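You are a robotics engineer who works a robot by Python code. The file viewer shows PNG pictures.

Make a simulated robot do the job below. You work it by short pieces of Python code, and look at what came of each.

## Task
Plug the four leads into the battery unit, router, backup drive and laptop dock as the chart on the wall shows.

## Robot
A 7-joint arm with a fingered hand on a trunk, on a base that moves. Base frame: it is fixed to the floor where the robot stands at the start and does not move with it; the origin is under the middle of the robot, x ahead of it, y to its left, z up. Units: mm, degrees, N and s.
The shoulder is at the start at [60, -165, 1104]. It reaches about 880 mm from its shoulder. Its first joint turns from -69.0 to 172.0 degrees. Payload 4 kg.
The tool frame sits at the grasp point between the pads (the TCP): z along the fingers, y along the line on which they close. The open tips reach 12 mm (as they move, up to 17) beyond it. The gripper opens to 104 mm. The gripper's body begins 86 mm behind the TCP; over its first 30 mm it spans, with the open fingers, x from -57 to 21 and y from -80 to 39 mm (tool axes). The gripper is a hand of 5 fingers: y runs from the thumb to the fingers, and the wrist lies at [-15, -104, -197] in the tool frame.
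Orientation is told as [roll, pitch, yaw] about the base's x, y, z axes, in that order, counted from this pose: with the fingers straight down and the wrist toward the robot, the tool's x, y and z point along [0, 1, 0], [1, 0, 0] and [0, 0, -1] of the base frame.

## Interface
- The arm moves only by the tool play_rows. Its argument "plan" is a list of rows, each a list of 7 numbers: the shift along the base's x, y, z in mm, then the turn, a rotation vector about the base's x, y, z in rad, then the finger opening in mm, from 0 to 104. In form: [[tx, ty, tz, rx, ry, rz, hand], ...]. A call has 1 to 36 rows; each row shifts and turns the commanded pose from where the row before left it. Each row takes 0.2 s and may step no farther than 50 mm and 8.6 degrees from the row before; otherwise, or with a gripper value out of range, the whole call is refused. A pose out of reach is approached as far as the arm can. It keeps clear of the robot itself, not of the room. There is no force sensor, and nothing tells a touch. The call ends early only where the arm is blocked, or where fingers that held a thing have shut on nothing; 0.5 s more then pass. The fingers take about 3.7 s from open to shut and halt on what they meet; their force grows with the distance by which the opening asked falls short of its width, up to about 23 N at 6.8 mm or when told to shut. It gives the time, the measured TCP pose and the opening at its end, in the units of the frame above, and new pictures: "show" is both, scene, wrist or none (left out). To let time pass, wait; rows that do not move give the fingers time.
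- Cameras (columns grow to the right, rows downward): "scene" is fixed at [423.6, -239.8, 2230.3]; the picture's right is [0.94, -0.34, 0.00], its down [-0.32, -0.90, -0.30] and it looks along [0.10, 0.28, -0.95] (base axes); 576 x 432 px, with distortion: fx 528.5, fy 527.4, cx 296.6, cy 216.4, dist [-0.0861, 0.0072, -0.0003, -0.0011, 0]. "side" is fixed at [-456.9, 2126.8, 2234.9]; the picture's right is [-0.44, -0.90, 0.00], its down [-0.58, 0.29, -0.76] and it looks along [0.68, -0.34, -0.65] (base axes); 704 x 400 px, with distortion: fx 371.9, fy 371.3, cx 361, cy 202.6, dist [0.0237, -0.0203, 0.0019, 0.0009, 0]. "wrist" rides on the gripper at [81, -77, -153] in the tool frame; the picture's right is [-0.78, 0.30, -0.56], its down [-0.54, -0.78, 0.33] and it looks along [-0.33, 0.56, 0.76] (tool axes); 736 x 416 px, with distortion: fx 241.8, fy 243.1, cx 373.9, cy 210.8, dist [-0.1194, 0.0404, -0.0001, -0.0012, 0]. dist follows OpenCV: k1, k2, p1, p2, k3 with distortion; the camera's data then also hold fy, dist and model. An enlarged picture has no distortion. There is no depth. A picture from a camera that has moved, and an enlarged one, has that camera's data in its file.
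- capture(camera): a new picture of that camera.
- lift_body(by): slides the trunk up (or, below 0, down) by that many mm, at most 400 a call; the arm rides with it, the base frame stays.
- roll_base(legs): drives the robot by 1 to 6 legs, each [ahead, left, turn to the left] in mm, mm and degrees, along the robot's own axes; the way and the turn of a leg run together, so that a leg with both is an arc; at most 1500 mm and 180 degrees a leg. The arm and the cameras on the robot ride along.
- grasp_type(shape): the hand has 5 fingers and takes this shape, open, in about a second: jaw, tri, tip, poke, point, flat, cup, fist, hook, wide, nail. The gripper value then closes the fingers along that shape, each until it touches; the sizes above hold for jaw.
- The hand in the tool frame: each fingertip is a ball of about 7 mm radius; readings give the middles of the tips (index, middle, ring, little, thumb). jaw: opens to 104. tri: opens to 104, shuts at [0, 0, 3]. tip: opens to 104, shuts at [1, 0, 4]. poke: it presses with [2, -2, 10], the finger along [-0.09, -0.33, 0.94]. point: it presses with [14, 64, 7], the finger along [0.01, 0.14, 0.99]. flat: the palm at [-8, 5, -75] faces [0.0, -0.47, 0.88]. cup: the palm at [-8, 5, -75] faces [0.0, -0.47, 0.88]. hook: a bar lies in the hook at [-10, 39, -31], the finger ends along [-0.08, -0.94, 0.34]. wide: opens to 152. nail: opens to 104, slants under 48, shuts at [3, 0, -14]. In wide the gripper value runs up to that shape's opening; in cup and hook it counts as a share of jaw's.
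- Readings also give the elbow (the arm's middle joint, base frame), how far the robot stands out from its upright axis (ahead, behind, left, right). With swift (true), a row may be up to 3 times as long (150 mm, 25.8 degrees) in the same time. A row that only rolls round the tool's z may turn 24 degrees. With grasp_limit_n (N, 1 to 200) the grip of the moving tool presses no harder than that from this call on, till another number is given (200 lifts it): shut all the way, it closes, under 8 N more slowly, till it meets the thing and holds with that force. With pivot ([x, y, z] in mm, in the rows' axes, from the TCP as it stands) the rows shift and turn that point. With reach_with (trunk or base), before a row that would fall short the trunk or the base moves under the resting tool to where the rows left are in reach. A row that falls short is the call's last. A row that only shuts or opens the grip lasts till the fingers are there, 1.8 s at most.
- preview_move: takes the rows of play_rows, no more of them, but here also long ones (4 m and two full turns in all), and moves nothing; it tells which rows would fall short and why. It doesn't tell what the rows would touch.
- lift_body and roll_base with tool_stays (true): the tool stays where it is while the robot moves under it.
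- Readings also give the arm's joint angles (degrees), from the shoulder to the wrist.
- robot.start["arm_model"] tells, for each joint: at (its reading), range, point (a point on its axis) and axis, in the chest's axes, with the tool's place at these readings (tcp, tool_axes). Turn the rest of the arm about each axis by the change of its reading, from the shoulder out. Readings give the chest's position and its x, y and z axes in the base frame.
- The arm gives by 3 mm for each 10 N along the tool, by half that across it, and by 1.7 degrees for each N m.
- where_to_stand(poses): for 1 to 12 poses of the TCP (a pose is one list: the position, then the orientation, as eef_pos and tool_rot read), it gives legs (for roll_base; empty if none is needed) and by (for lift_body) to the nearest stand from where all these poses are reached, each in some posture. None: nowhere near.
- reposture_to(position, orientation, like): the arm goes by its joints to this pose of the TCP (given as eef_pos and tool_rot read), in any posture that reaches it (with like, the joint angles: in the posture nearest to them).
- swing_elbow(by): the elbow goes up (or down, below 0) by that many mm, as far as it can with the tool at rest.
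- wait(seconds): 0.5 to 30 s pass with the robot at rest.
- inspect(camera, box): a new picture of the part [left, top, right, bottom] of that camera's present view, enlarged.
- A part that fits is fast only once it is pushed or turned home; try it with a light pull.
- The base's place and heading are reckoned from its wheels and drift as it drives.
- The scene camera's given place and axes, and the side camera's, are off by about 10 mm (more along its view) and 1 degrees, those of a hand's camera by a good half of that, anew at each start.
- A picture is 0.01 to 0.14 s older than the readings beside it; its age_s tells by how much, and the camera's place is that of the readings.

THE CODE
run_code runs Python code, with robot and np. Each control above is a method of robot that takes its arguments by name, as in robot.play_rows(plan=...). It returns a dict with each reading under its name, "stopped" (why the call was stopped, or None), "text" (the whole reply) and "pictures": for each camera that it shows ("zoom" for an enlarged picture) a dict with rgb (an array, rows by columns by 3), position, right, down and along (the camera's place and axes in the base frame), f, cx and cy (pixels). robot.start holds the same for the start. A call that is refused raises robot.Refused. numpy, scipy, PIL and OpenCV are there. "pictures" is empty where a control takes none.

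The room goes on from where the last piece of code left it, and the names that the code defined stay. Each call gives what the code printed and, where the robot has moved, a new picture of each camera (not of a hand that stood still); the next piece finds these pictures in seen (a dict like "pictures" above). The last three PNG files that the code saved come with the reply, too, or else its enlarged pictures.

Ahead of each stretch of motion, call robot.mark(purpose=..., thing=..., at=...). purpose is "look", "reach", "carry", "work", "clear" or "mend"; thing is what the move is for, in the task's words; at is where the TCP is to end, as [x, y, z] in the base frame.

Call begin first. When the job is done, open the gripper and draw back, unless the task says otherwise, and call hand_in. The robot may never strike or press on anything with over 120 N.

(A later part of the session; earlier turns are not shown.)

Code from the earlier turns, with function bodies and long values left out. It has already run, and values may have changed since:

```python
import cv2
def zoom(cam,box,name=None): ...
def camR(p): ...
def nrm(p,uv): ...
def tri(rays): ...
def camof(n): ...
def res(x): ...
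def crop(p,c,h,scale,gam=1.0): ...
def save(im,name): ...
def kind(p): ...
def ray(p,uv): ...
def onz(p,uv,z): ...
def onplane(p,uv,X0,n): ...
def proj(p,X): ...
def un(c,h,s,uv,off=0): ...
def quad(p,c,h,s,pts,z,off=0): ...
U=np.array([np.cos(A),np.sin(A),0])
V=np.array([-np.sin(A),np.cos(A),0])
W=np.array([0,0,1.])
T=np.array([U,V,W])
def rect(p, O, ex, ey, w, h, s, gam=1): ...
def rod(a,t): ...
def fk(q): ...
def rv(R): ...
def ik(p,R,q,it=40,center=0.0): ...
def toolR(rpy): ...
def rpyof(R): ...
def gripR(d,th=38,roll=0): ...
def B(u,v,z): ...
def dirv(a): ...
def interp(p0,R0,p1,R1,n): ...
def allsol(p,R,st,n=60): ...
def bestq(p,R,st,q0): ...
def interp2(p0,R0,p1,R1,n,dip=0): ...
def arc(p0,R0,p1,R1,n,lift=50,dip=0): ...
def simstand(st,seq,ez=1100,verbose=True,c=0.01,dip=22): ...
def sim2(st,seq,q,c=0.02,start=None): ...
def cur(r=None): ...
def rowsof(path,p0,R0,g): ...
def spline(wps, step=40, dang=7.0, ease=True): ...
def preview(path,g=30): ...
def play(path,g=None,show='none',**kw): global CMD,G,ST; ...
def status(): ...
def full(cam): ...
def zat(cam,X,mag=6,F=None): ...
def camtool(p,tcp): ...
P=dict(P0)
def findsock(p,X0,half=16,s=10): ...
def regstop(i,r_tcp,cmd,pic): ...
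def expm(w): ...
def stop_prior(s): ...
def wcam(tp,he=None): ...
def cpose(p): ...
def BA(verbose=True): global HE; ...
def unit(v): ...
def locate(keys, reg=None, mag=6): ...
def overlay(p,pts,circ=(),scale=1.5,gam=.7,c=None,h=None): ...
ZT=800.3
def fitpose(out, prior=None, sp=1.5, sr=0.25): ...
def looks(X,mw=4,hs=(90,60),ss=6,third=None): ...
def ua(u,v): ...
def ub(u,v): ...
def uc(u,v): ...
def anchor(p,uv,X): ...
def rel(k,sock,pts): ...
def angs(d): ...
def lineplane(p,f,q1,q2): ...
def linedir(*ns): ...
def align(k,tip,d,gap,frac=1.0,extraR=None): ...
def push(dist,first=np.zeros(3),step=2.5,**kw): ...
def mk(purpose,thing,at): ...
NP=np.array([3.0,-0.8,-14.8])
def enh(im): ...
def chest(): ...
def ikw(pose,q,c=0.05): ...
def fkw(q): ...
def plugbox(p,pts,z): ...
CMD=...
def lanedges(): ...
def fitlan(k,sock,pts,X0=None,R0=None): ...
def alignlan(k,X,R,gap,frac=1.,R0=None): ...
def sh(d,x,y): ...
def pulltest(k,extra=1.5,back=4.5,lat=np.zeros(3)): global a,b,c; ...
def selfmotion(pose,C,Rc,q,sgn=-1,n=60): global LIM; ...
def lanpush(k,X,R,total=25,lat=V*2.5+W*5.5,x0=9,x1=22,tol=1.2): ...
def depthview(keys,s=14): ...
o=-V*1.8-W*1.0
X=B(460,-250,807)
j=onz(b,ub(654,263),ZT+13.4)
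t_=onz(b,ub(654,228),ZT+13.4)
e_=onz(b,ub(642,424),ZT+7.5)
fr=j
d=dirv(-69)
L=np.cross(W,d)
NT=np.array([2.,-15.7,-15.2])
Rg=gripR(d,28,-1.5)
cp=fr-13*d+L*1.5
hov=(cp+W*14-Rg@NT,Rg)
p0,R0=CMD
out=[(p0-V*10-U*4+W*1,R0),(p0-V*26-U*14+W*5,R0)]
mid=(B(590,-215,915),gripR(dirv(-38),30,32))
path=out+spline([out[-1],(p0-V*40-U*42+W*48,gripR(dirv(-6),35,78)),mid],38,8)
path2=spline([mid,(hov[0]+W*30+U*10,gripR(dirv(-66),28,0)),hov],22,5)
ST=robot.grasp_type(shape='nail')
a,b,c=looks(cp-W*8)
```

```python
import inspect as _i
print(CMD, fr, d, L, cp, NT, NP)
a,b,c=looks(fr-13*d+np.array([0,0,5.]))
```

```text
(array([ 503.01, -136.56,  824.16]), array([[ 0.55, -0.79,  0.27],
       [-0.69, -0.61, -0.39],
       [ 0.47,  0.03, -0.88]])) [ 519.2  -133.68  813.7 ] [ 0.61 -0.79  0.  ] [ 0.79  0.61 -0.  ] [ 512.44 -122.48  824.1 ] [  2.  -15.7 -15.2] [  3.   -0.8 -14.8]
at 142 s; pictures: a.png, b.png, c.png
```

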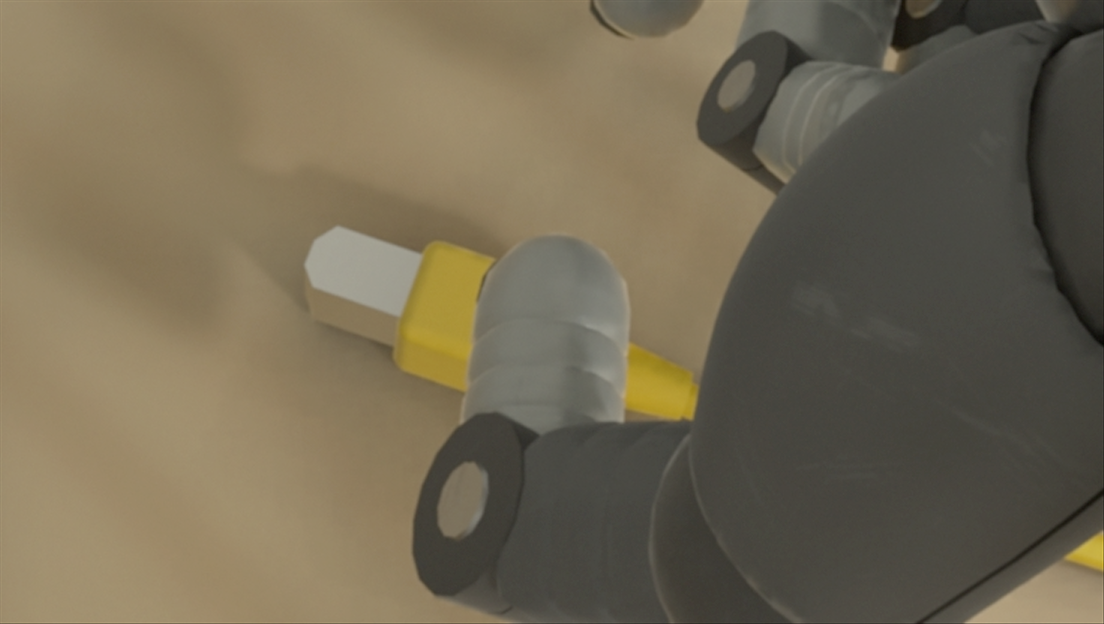

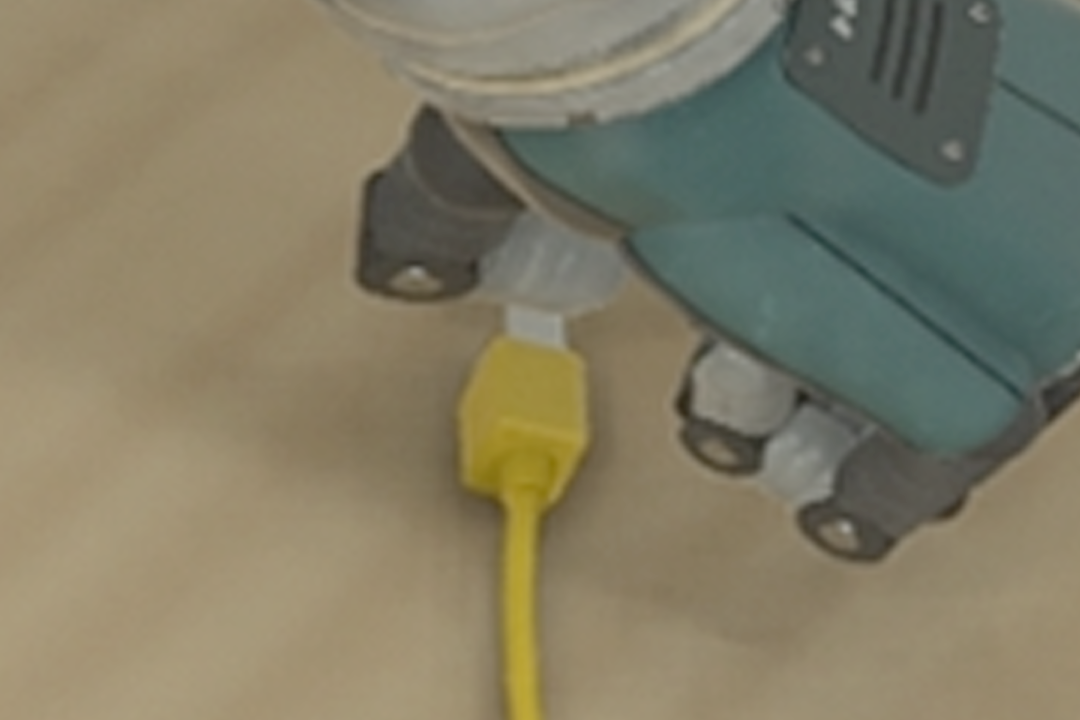

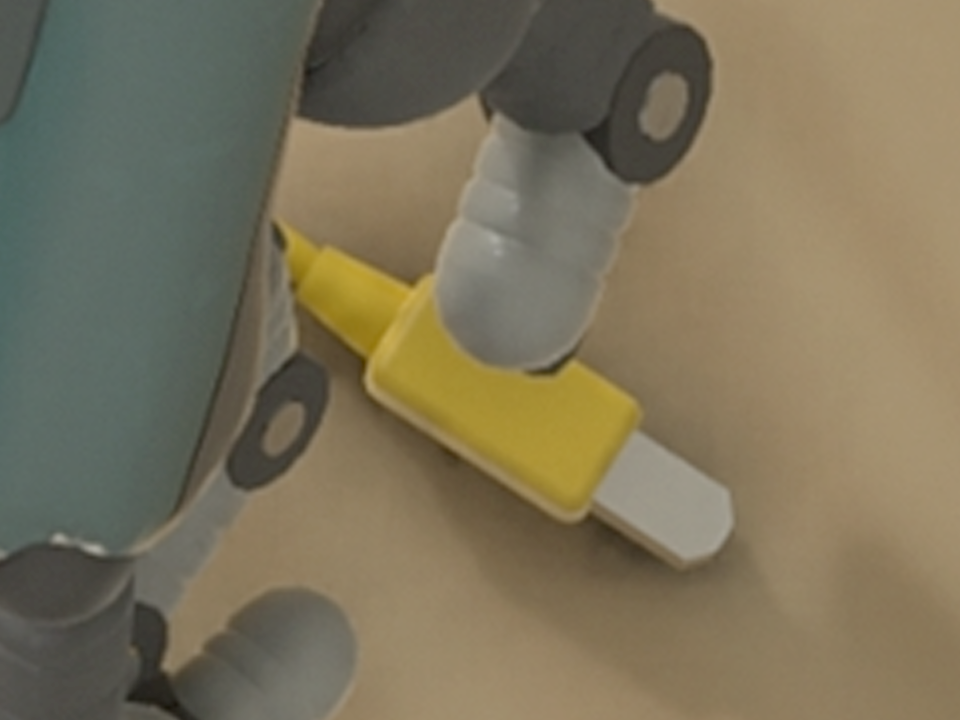

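```python
F_=np.array([d,L,W])
def loc(X): return (F_@(X-fr)).round(1)
for nm,uv,z in [('cTL',(641,410),814.3),('cTR',(580,512),814.3),('rear R',(368,372),814.3),('rear L',(425,275),814.3),('jL',(632,432),813.7),('jR',(592,498),813.7),('nail1',(528,374),832),('nail2',(555,374),832),('nail3',(580,345),832),('tip sil',(475,358),838),('tip sil',(445,325),838),('tip sil',(520,371),838),('tip sil',(600,300),838),('tip sil',(436,280),838)]:
    print(nm,loc(onz(c,uc(*uv),z)))
p,R=cur()
print('thumb ctr',loc(p+R@np.array(ST['fingertips'][4])),ST['fingertips'],'NT',loc(p+R@NT),loc(CMD[0]+CMD[1]@NT))
for nm,uv,z in [('jR',(424,253),813.7),('jL',(402,315),813.7),('nail',(493,262),832),('nail',(482,280),832),('nail',(477,300),832)]:
    print('wrist',nm,loc(onz(a,ua(*uv),z)))
print(a['position'],a['tcp'][0]+a['tcp'][1]@np.array([81,-77,-153.]))
r=robot.capture(camera='wrist');print(r['text'])
```

```text
cTL [1.1 5.4 0.6]
cTR [ 1.4 -6.4  0.6]
rear R [-23.8  -6.5   0.6]
rear L [-24.2   4.7   0.6]
jL [1.5 3.1 0. ]
jR [ 1.7 -4.6  0. ]
nail1 [-9.8  0.4 18.3]
nail2 [-7.6  1.9 18.3]
nail3 [-7.   5.6 18.3]
tip sil [-14.9  -1.8  24.3]
tip sil [-19.1  -0.7  24.3]
tip sil [-10.5  -0.4  24.3]
tip sil [-7.6  9.7 24.3]
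tip sil [-22.2   2.5  24.3]
thumb ctr [-15.5   3.6  26.2] [[1.8, 18.3, -14.1], [-8.7, -4.2, -49.3], [-25.2, -7.1, -55.9], [-37.1, -6.6, -62.8], [2.2, -21.2, -14.8]] NT [-15.8  -1.9  26.6] [-13.    1.5  24.4]
wrist jR [ 3.7 -2.4  0. ]
wrist jL [3.6 5.7 0. ]
wrist nail [-5.   2.8 18.3]
wrist nail [-4.5  5.1 18.3]
wrist nail [-4.7  7.4 18.3]
[563.3 -86.6 997.3] [562.52 -85.82 997.44]
taken
at 142 s; pictures: none, as the robot has not moved
```

```python
Rg=CMD[1]
tg=cp-Rg@NT+W*2.0
mk('reach','yellow lead, free plug',tg)
play(interp(*CMD,tg,Rg,3),28,grasp_limit_n=200)
p,R=cur();print('NT',loc(p+R@NT))
a,b,c=looks(fr-13*d+np.array([0,0,5.]))
```

```text
t 143.1 uvz [ 440.45 -273.61  811.9 ] err [-2.1   1.73 -0.26] rot err [-0.24 -0.2  -0.19] gap 28.2 idx [1.6, 21.0, -13.7] thumb [2.2, -21.2, -14.8]
  q [13.0, 125.7, -52.7, 117.9, -88.0, 88.4, 21.0] elbow [ 279. -208. 1198.] chest [3.8, 187.1, 1013.7] [0.9, 188.4, 42.8]
   ["joints allow a turn about the tool's z of: [150.0, -100.0]"]
NT [-15.4   0.2  12.1]
at 143 s; pictures: scene, wrist, side, a.png, b.png, c.png
```

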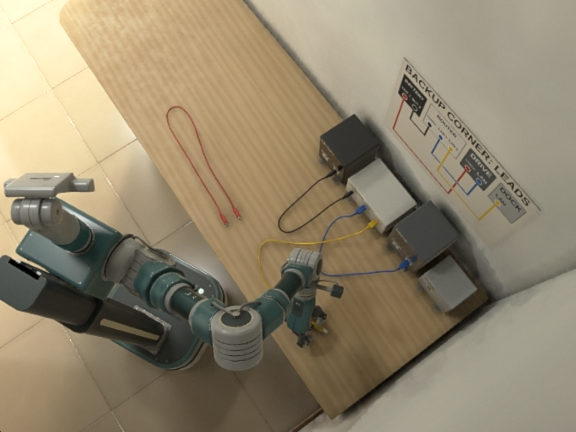

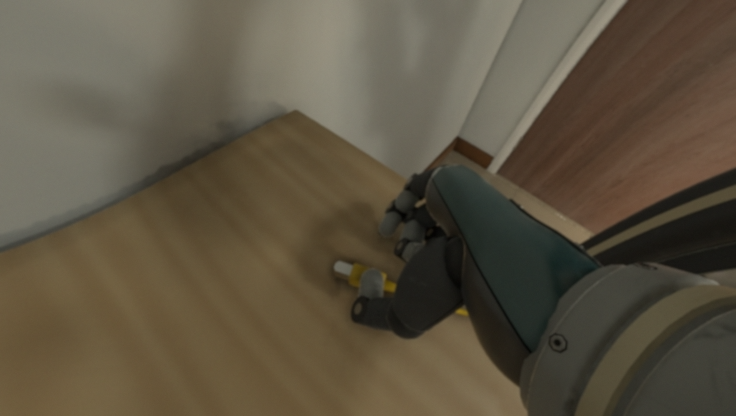

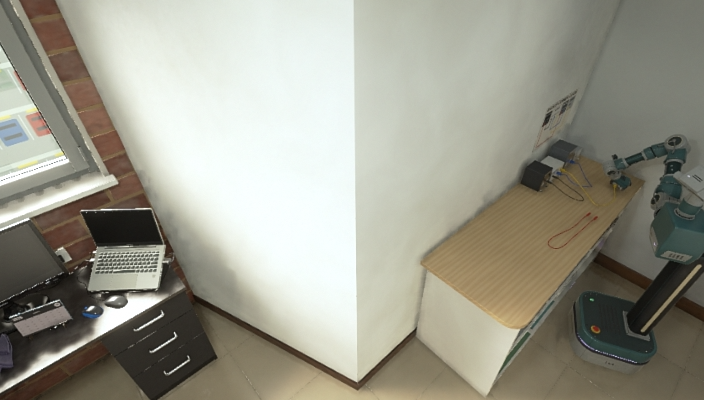

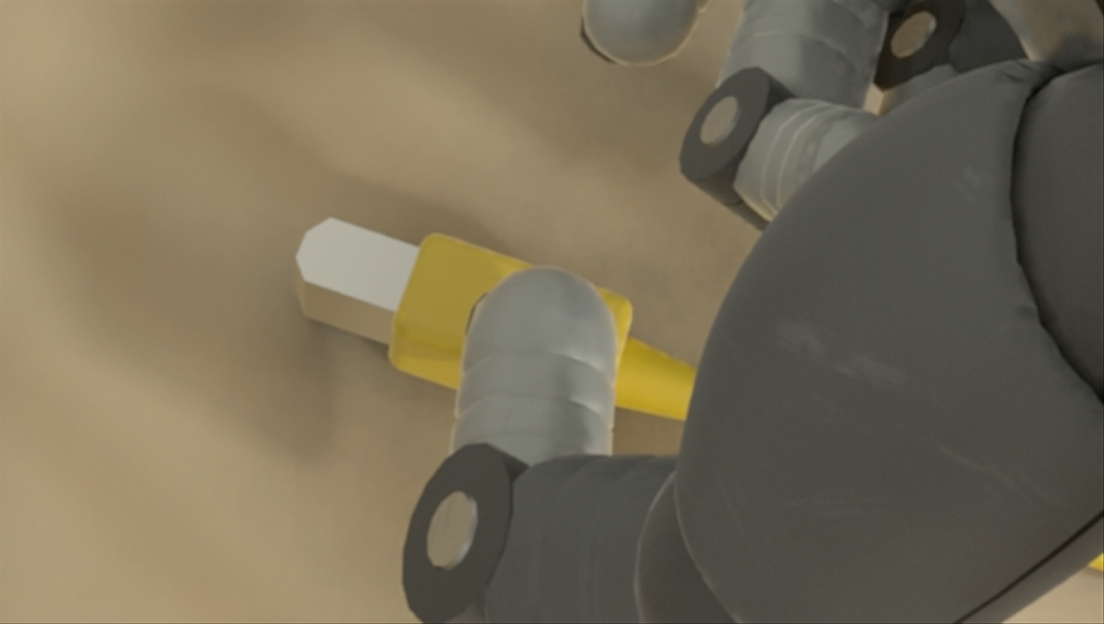

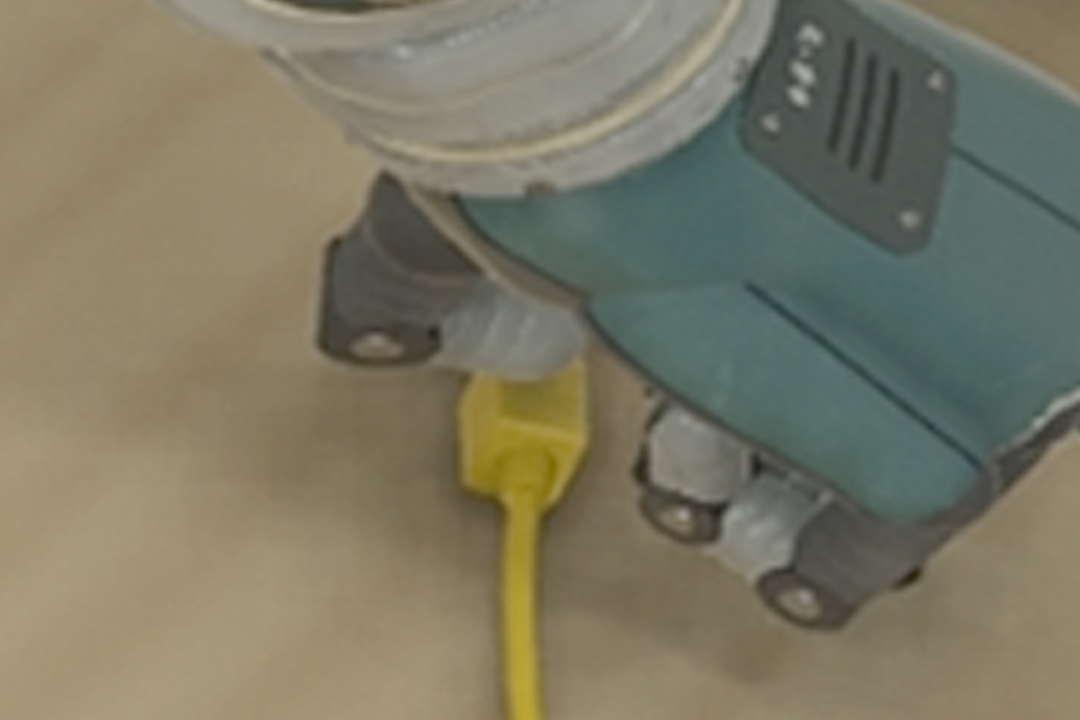

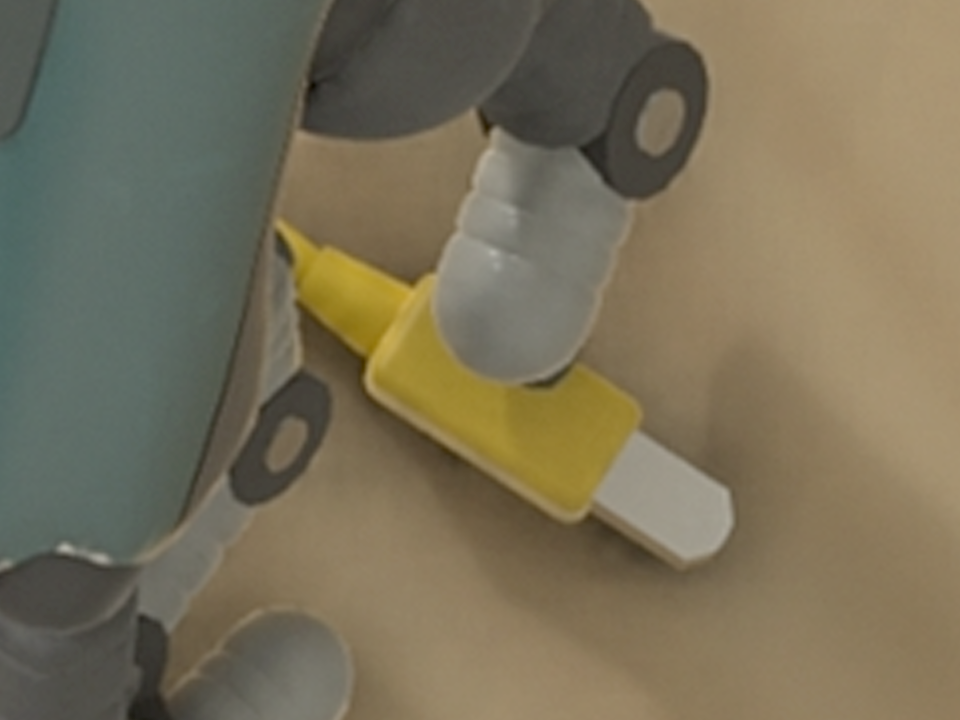

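```python
p0s=CMD[0]-W*3.0+L*0.7+d*1.0
mk('work','yellow lead, free plug',p0s+L*18-W*2.5)
play([(p0s+W*1.2,Rg),(p0s,Rg),(p0s+L*1,Rg),(p0s+L*3.5+W*.3,Rg),(p0s+L*6+W*.3,Rg)],28)
p,R=cur();print('NT',loc(p+R@NT))
a,b,c=looks(fr-13*d+np.array([0,0,5.]))
```

```text
t 144.4 uvz [ 448.93 -273.54  809.3 ] err [-0.24  0.33 -0.16] rot err [-0.28 -0.11 -0.09] gap 28.2 idx [1.6, 21.0, -13.7] thumb [2.2, -21.2, -14.8]
  q [12.2, 124.3, -51.3, 116.2, -88.0, 89.3, 20.7] elbow [ 286. -211. 1194.] chest [3.8, 187.2, 1013.7] [0.9, 188.4, 42.8]
   ["joints allow a turn about the tool's z of: [160.0, -100.0]"]
NT [-12.4   8.1   9.5]
at 144 s; pictures: scene, wrist, side, a.png, b.png, c.png
```

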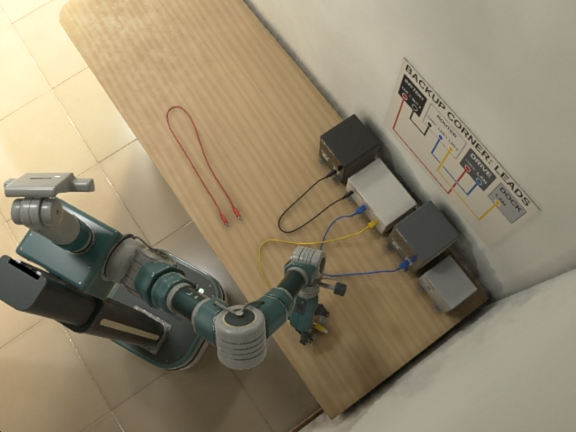

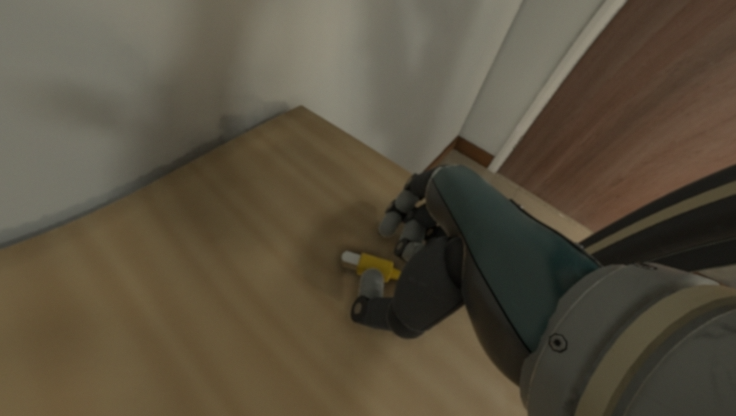

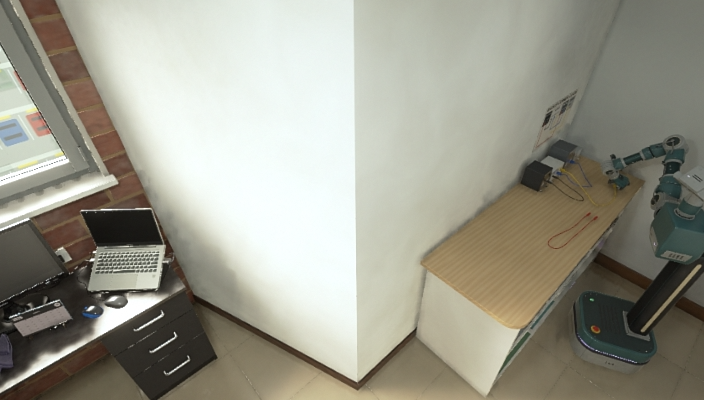

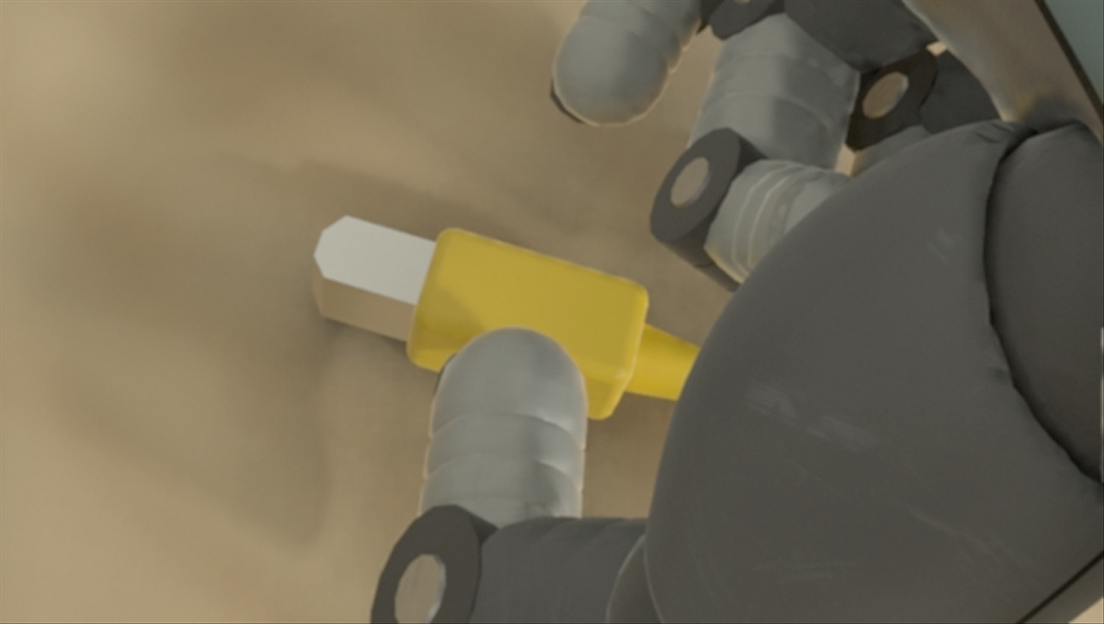

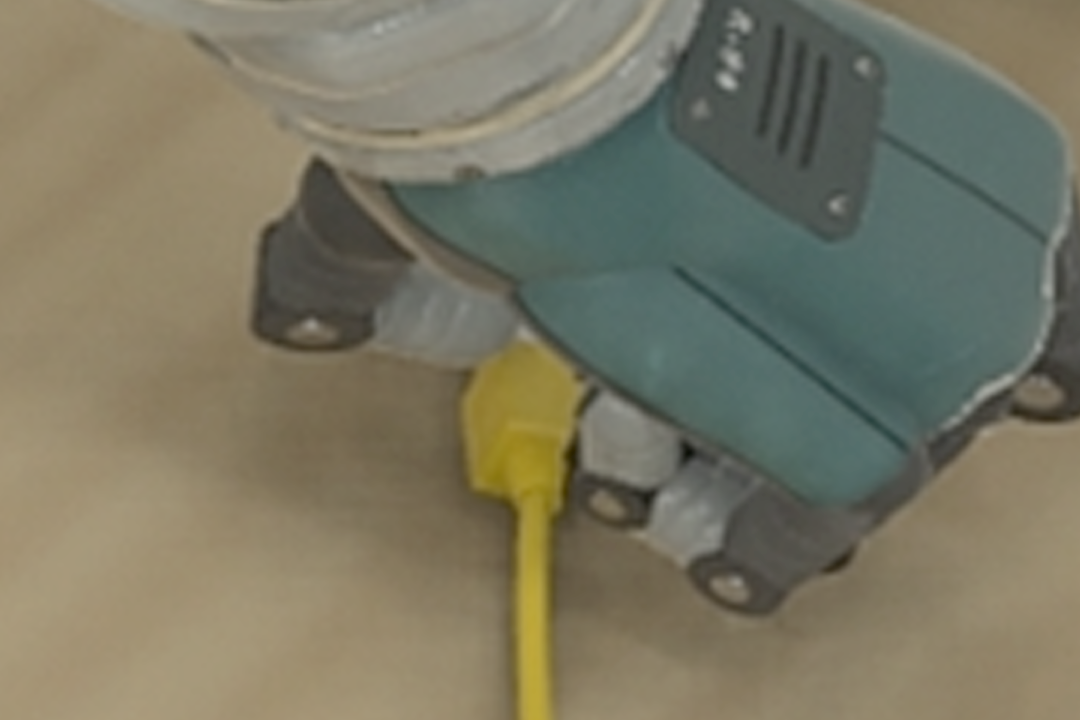

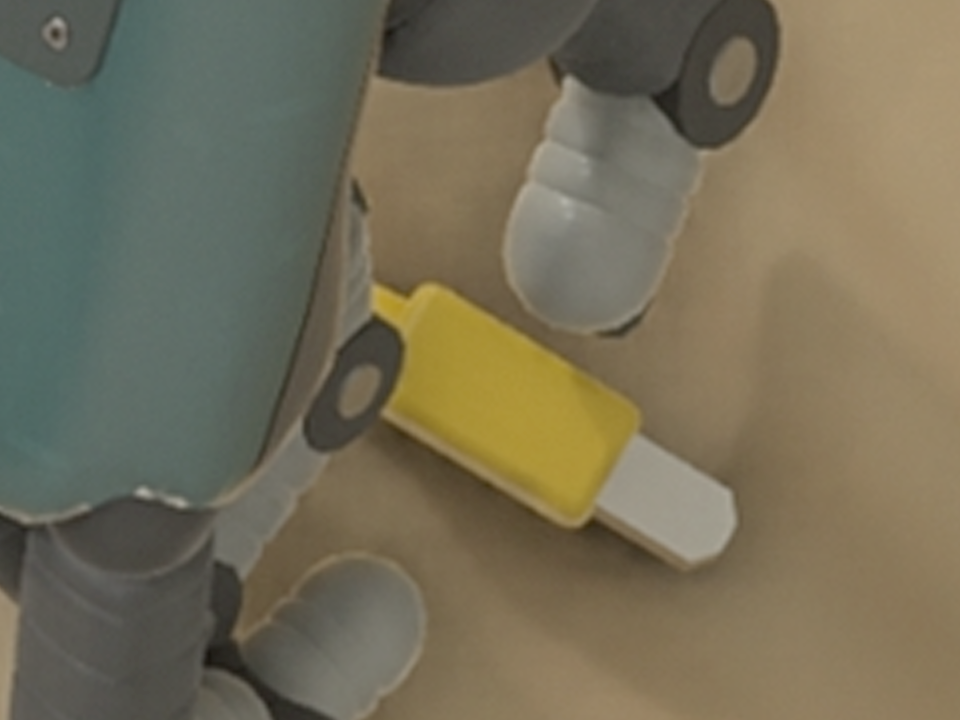

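```python
p1s=CMD[0].copy()
mk('work','yellow lead, free plug',p1s+L*25-W*2)
play([(p1s+L*x-W*z,Rg) for x,z in [(4,1),(10,2),(15,2),(19,2),(22,2),(25,2)]],28)
p,R=cur();print('NT',loc(p+R@NT))
a,b,c=looks(fr-13*d+L*10+np.array([0,0,0.]))
```

```text
t 146.2 uvz [ 471.75 -265.35  808.  ] err [-0.76 -0.44  0.54] rot err [-0.28 -0.11 -0.09] gap 28.2 idx [1.6, 21.0, -13.7] thumb [2.2, -21.2, -14.8]
  q [9.8, 121.0, -46.1, 113.0, -87.8, 92.7, 21.0] elbow [ 299. -215. 1177.] chest [3.9, 187.2, 1013.7] [0.9, 188.4, 42.8]
   ["joints allow a turn about the tool's z of: [320.0, -100.0]"]
NT [-11.9  32.3   8.2]
at 146 s; pictures: scene, wrist, side, a.png, b.png, c.png
```

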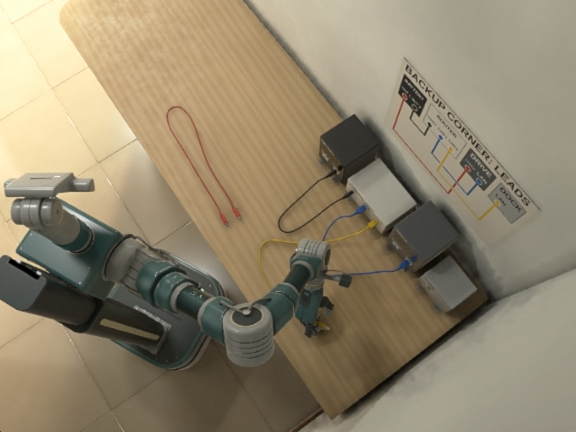

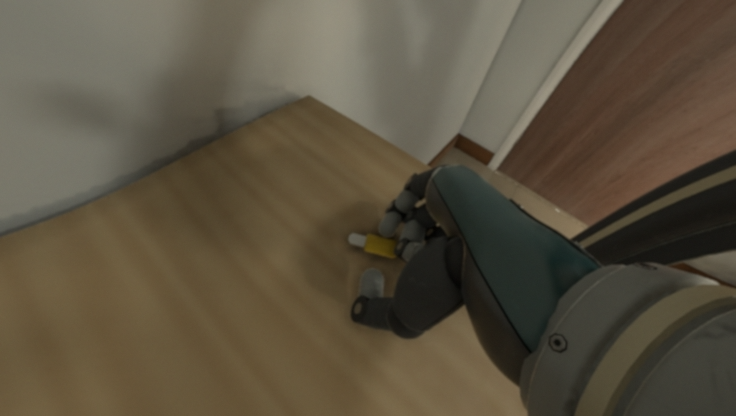

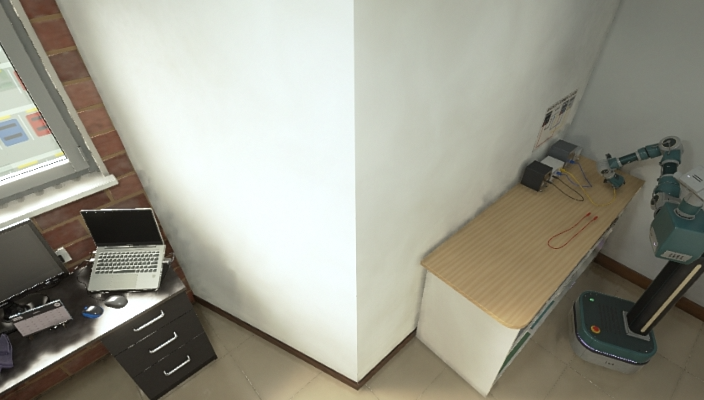

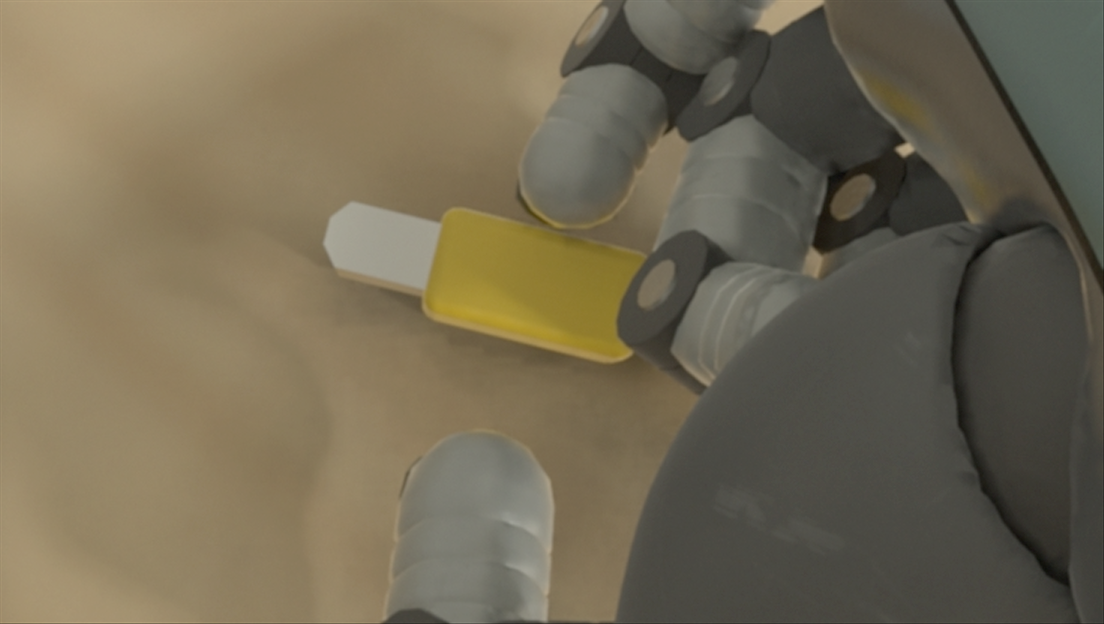

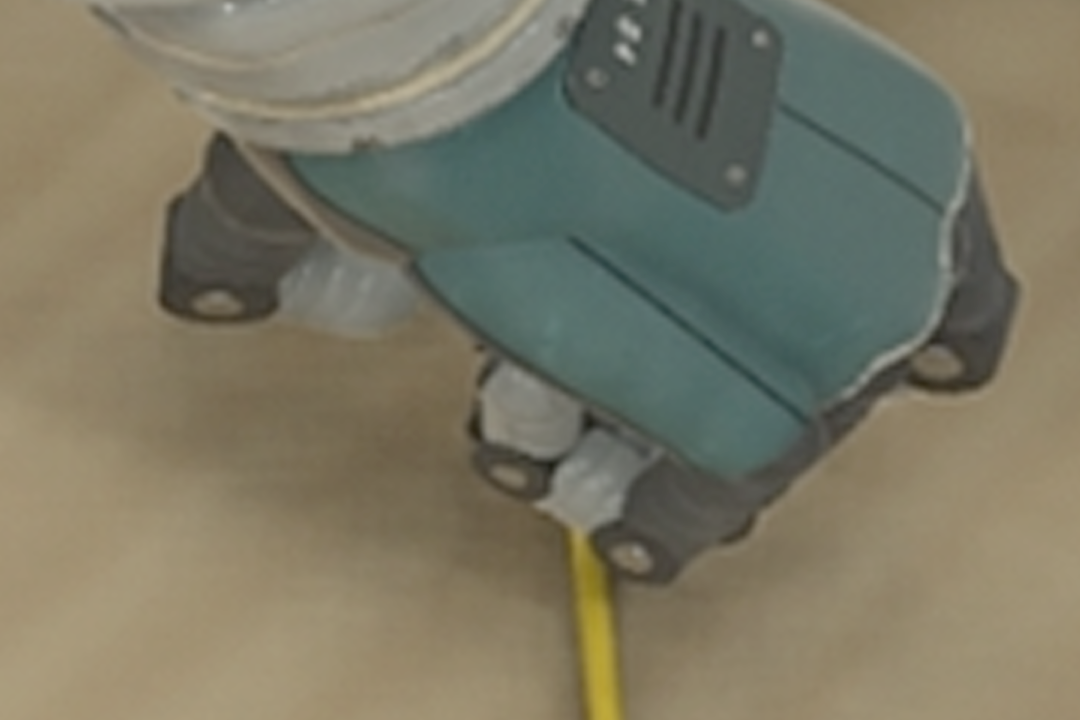

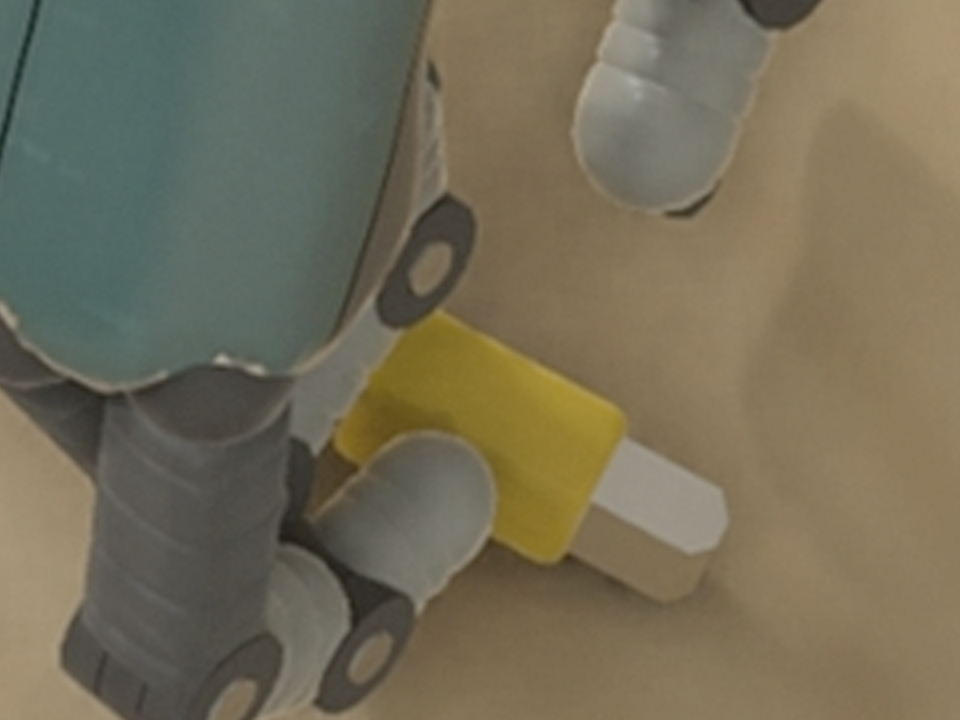

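```python
mk('work','yellow lead, free plug',p1s+L*32-W*1.2)
play([(p1s+L*x-W*z,Rg) for x,z in [(27,1.7),(29.5,1.3),(32,1.2)]],28)
p,R=cur();print('NT',loc(p+R@NT))
a,b,c=looks(fr-13*d+L*15+np.array([0,0,0.]))
```

```text
t 147.1 uvz [ 478.06 -262.76  808.1 ] err [-0.98 -0.35 -0.16] rot err [-0.28 -0.11 -0.09] gap 28.2 idx [1.6, 21.0, -13.7] thumb [2.2, -21.2, -14.8]
  q [8.9, 119.9, -44.1, 111.7, -87.8, 94.0, 20.8] elbow [ 303. -214. 1172.] chest [4.1, 187.3, 1013.7] [0.9, 188.4, 42.8]
   ["joints allow a turn about the tool's z of: [320.0, -110.0]"]
NT [-12.1  39.2   8.3]
at 147 s; pictures: scene, wrist, side, a.png, b.png, c.png
```

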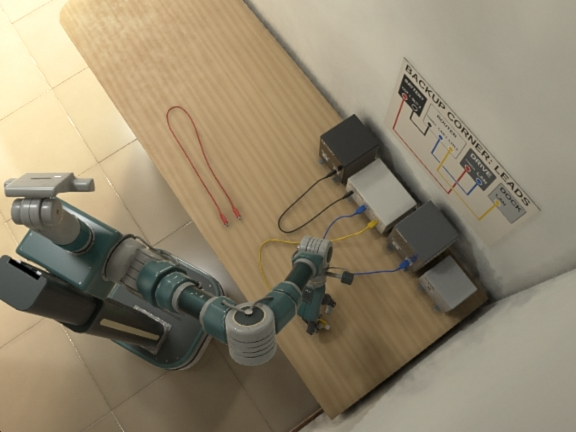

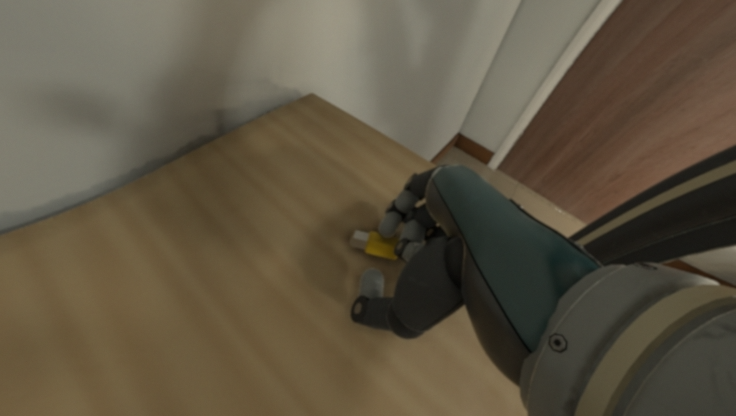

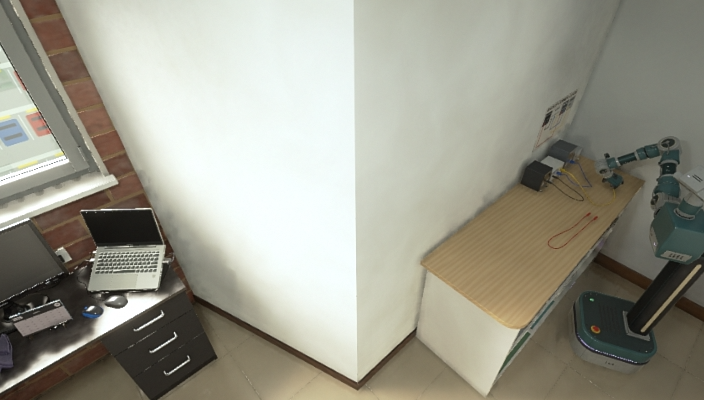

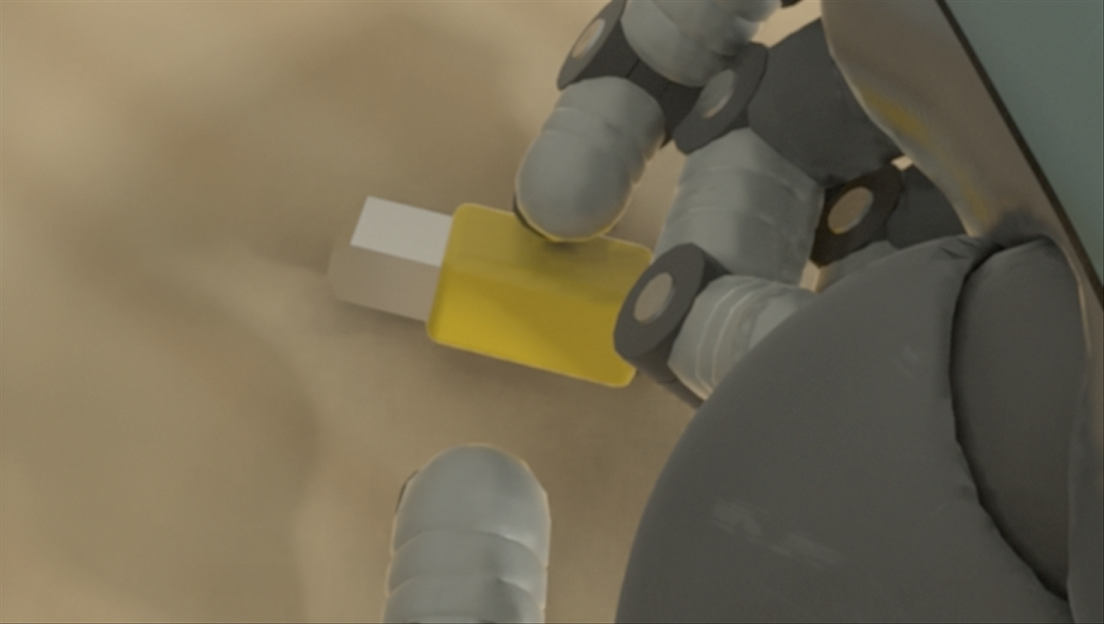

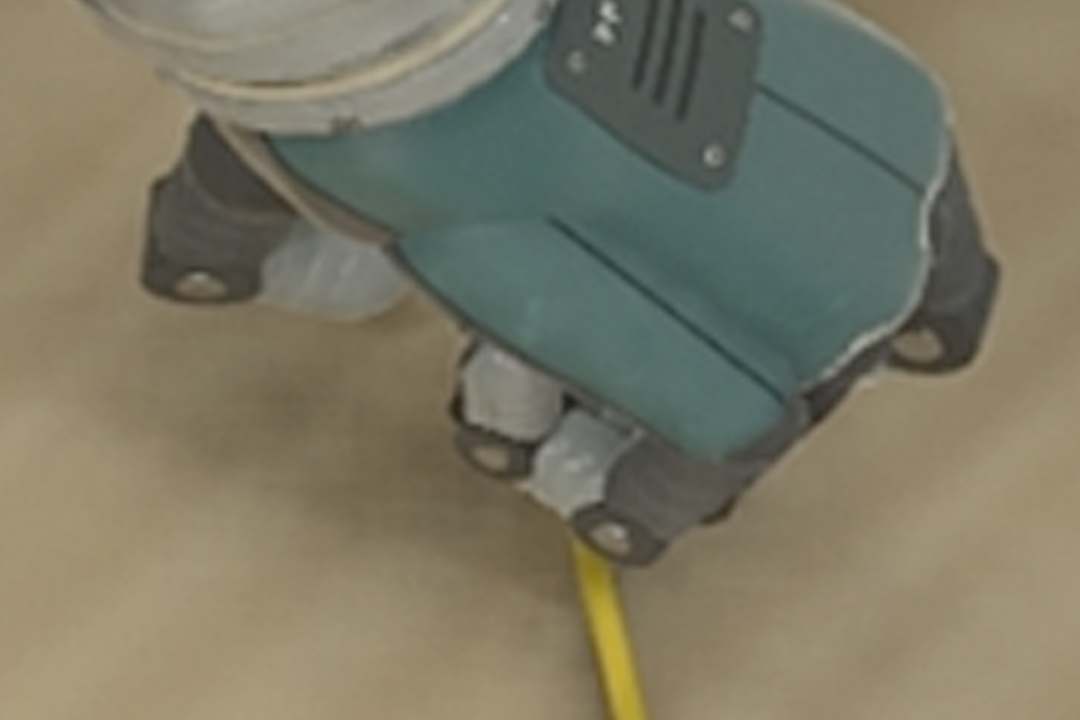

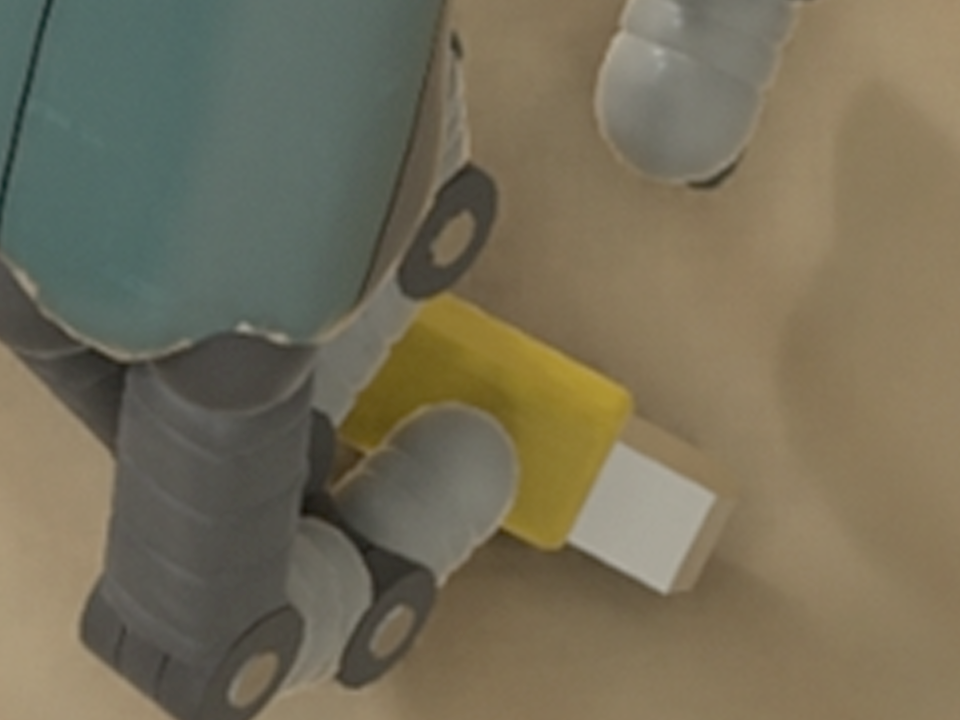

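```python
z1=zat('scene',B(520,-130,805),2.2);save(enh(z1['rgb']) if False else cv2.resize(z1['rgb'],None,fx=1.8,fy=1.8,interpolation=cv2.INTER_CUBIC),'a.png')
z2=zat('side',B(520,-130,805),5);save(cv2.resize(z2['rgb'],None,fx=1.8,fy=1.8,interpolation=cv2.INTER_CUBIC),'b.png')
z3=zat('scene',fr-13*d+L*15,6);save(crop(z3,(288,217),(120,90),4,.7),'c.png')
```

```text
at 147 s; pictures: a.png, b.png, c.png
```

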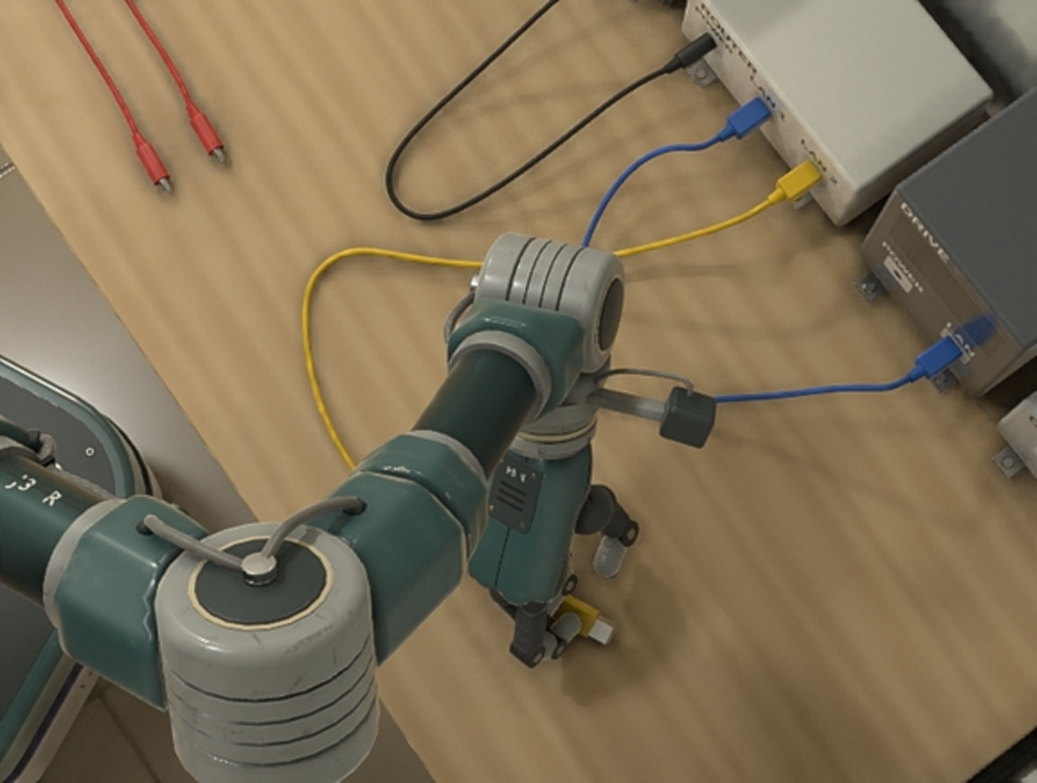

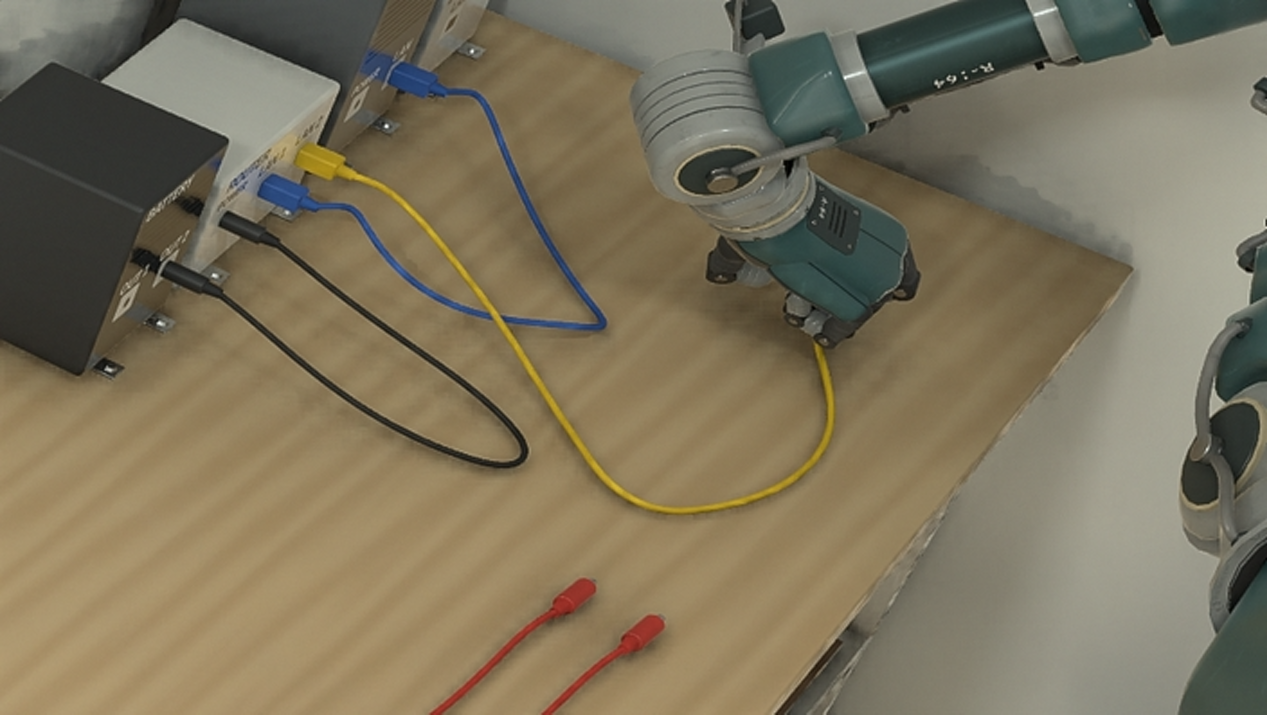

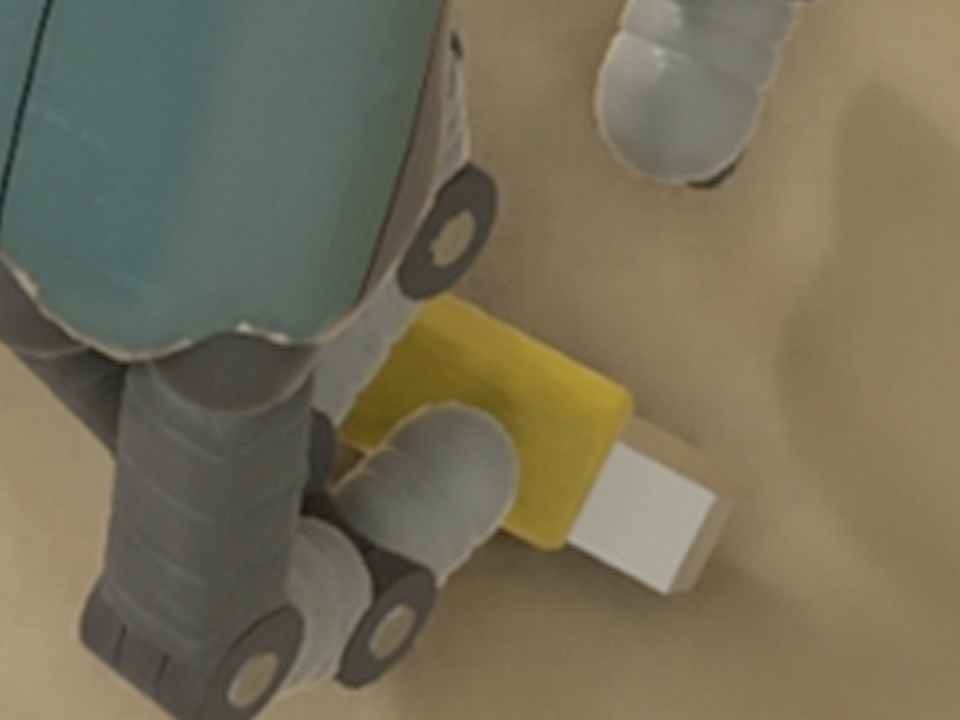

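```python
mk('work','yellow lead, free plug',p1s+L*39.5-W*2)
play([(p1s+L*x-W*z,Rg) for x,z in [(34.5,1.2),(37.5,1.3),(39.5,2.0)]],28)
p,R=cur();print('NT',loc(p+R@NT))
a,b,c=looks(fr-13*d+L*15+np.array([0,0,0.]))
```

```text
t 148.0 uvz [ 485.53 -259.78  807.  ] err [-0.51 -0.06 -0.46] rot err [-0.28 -0.11 -0.09] gap 28.2 idx [1.6, 21.0, -13.7] thumb [2.2, -21.2, -14.8]
  q [8.0, 118.7, -42.3, 110.7, -87.9, 95.1, 20.9] elbow [ 310. -215. 1167.] chest [4.1, 187.3, 1013.7] [0.9, 188.4, 42.8]
   ["joints allow a turn about the tool's z of: [320.0, -110.0]"]
NT [-12.2  47.2   7.2]
at 148 s; pictures: scene, wrist, side, a.png, b.png, c.png
```

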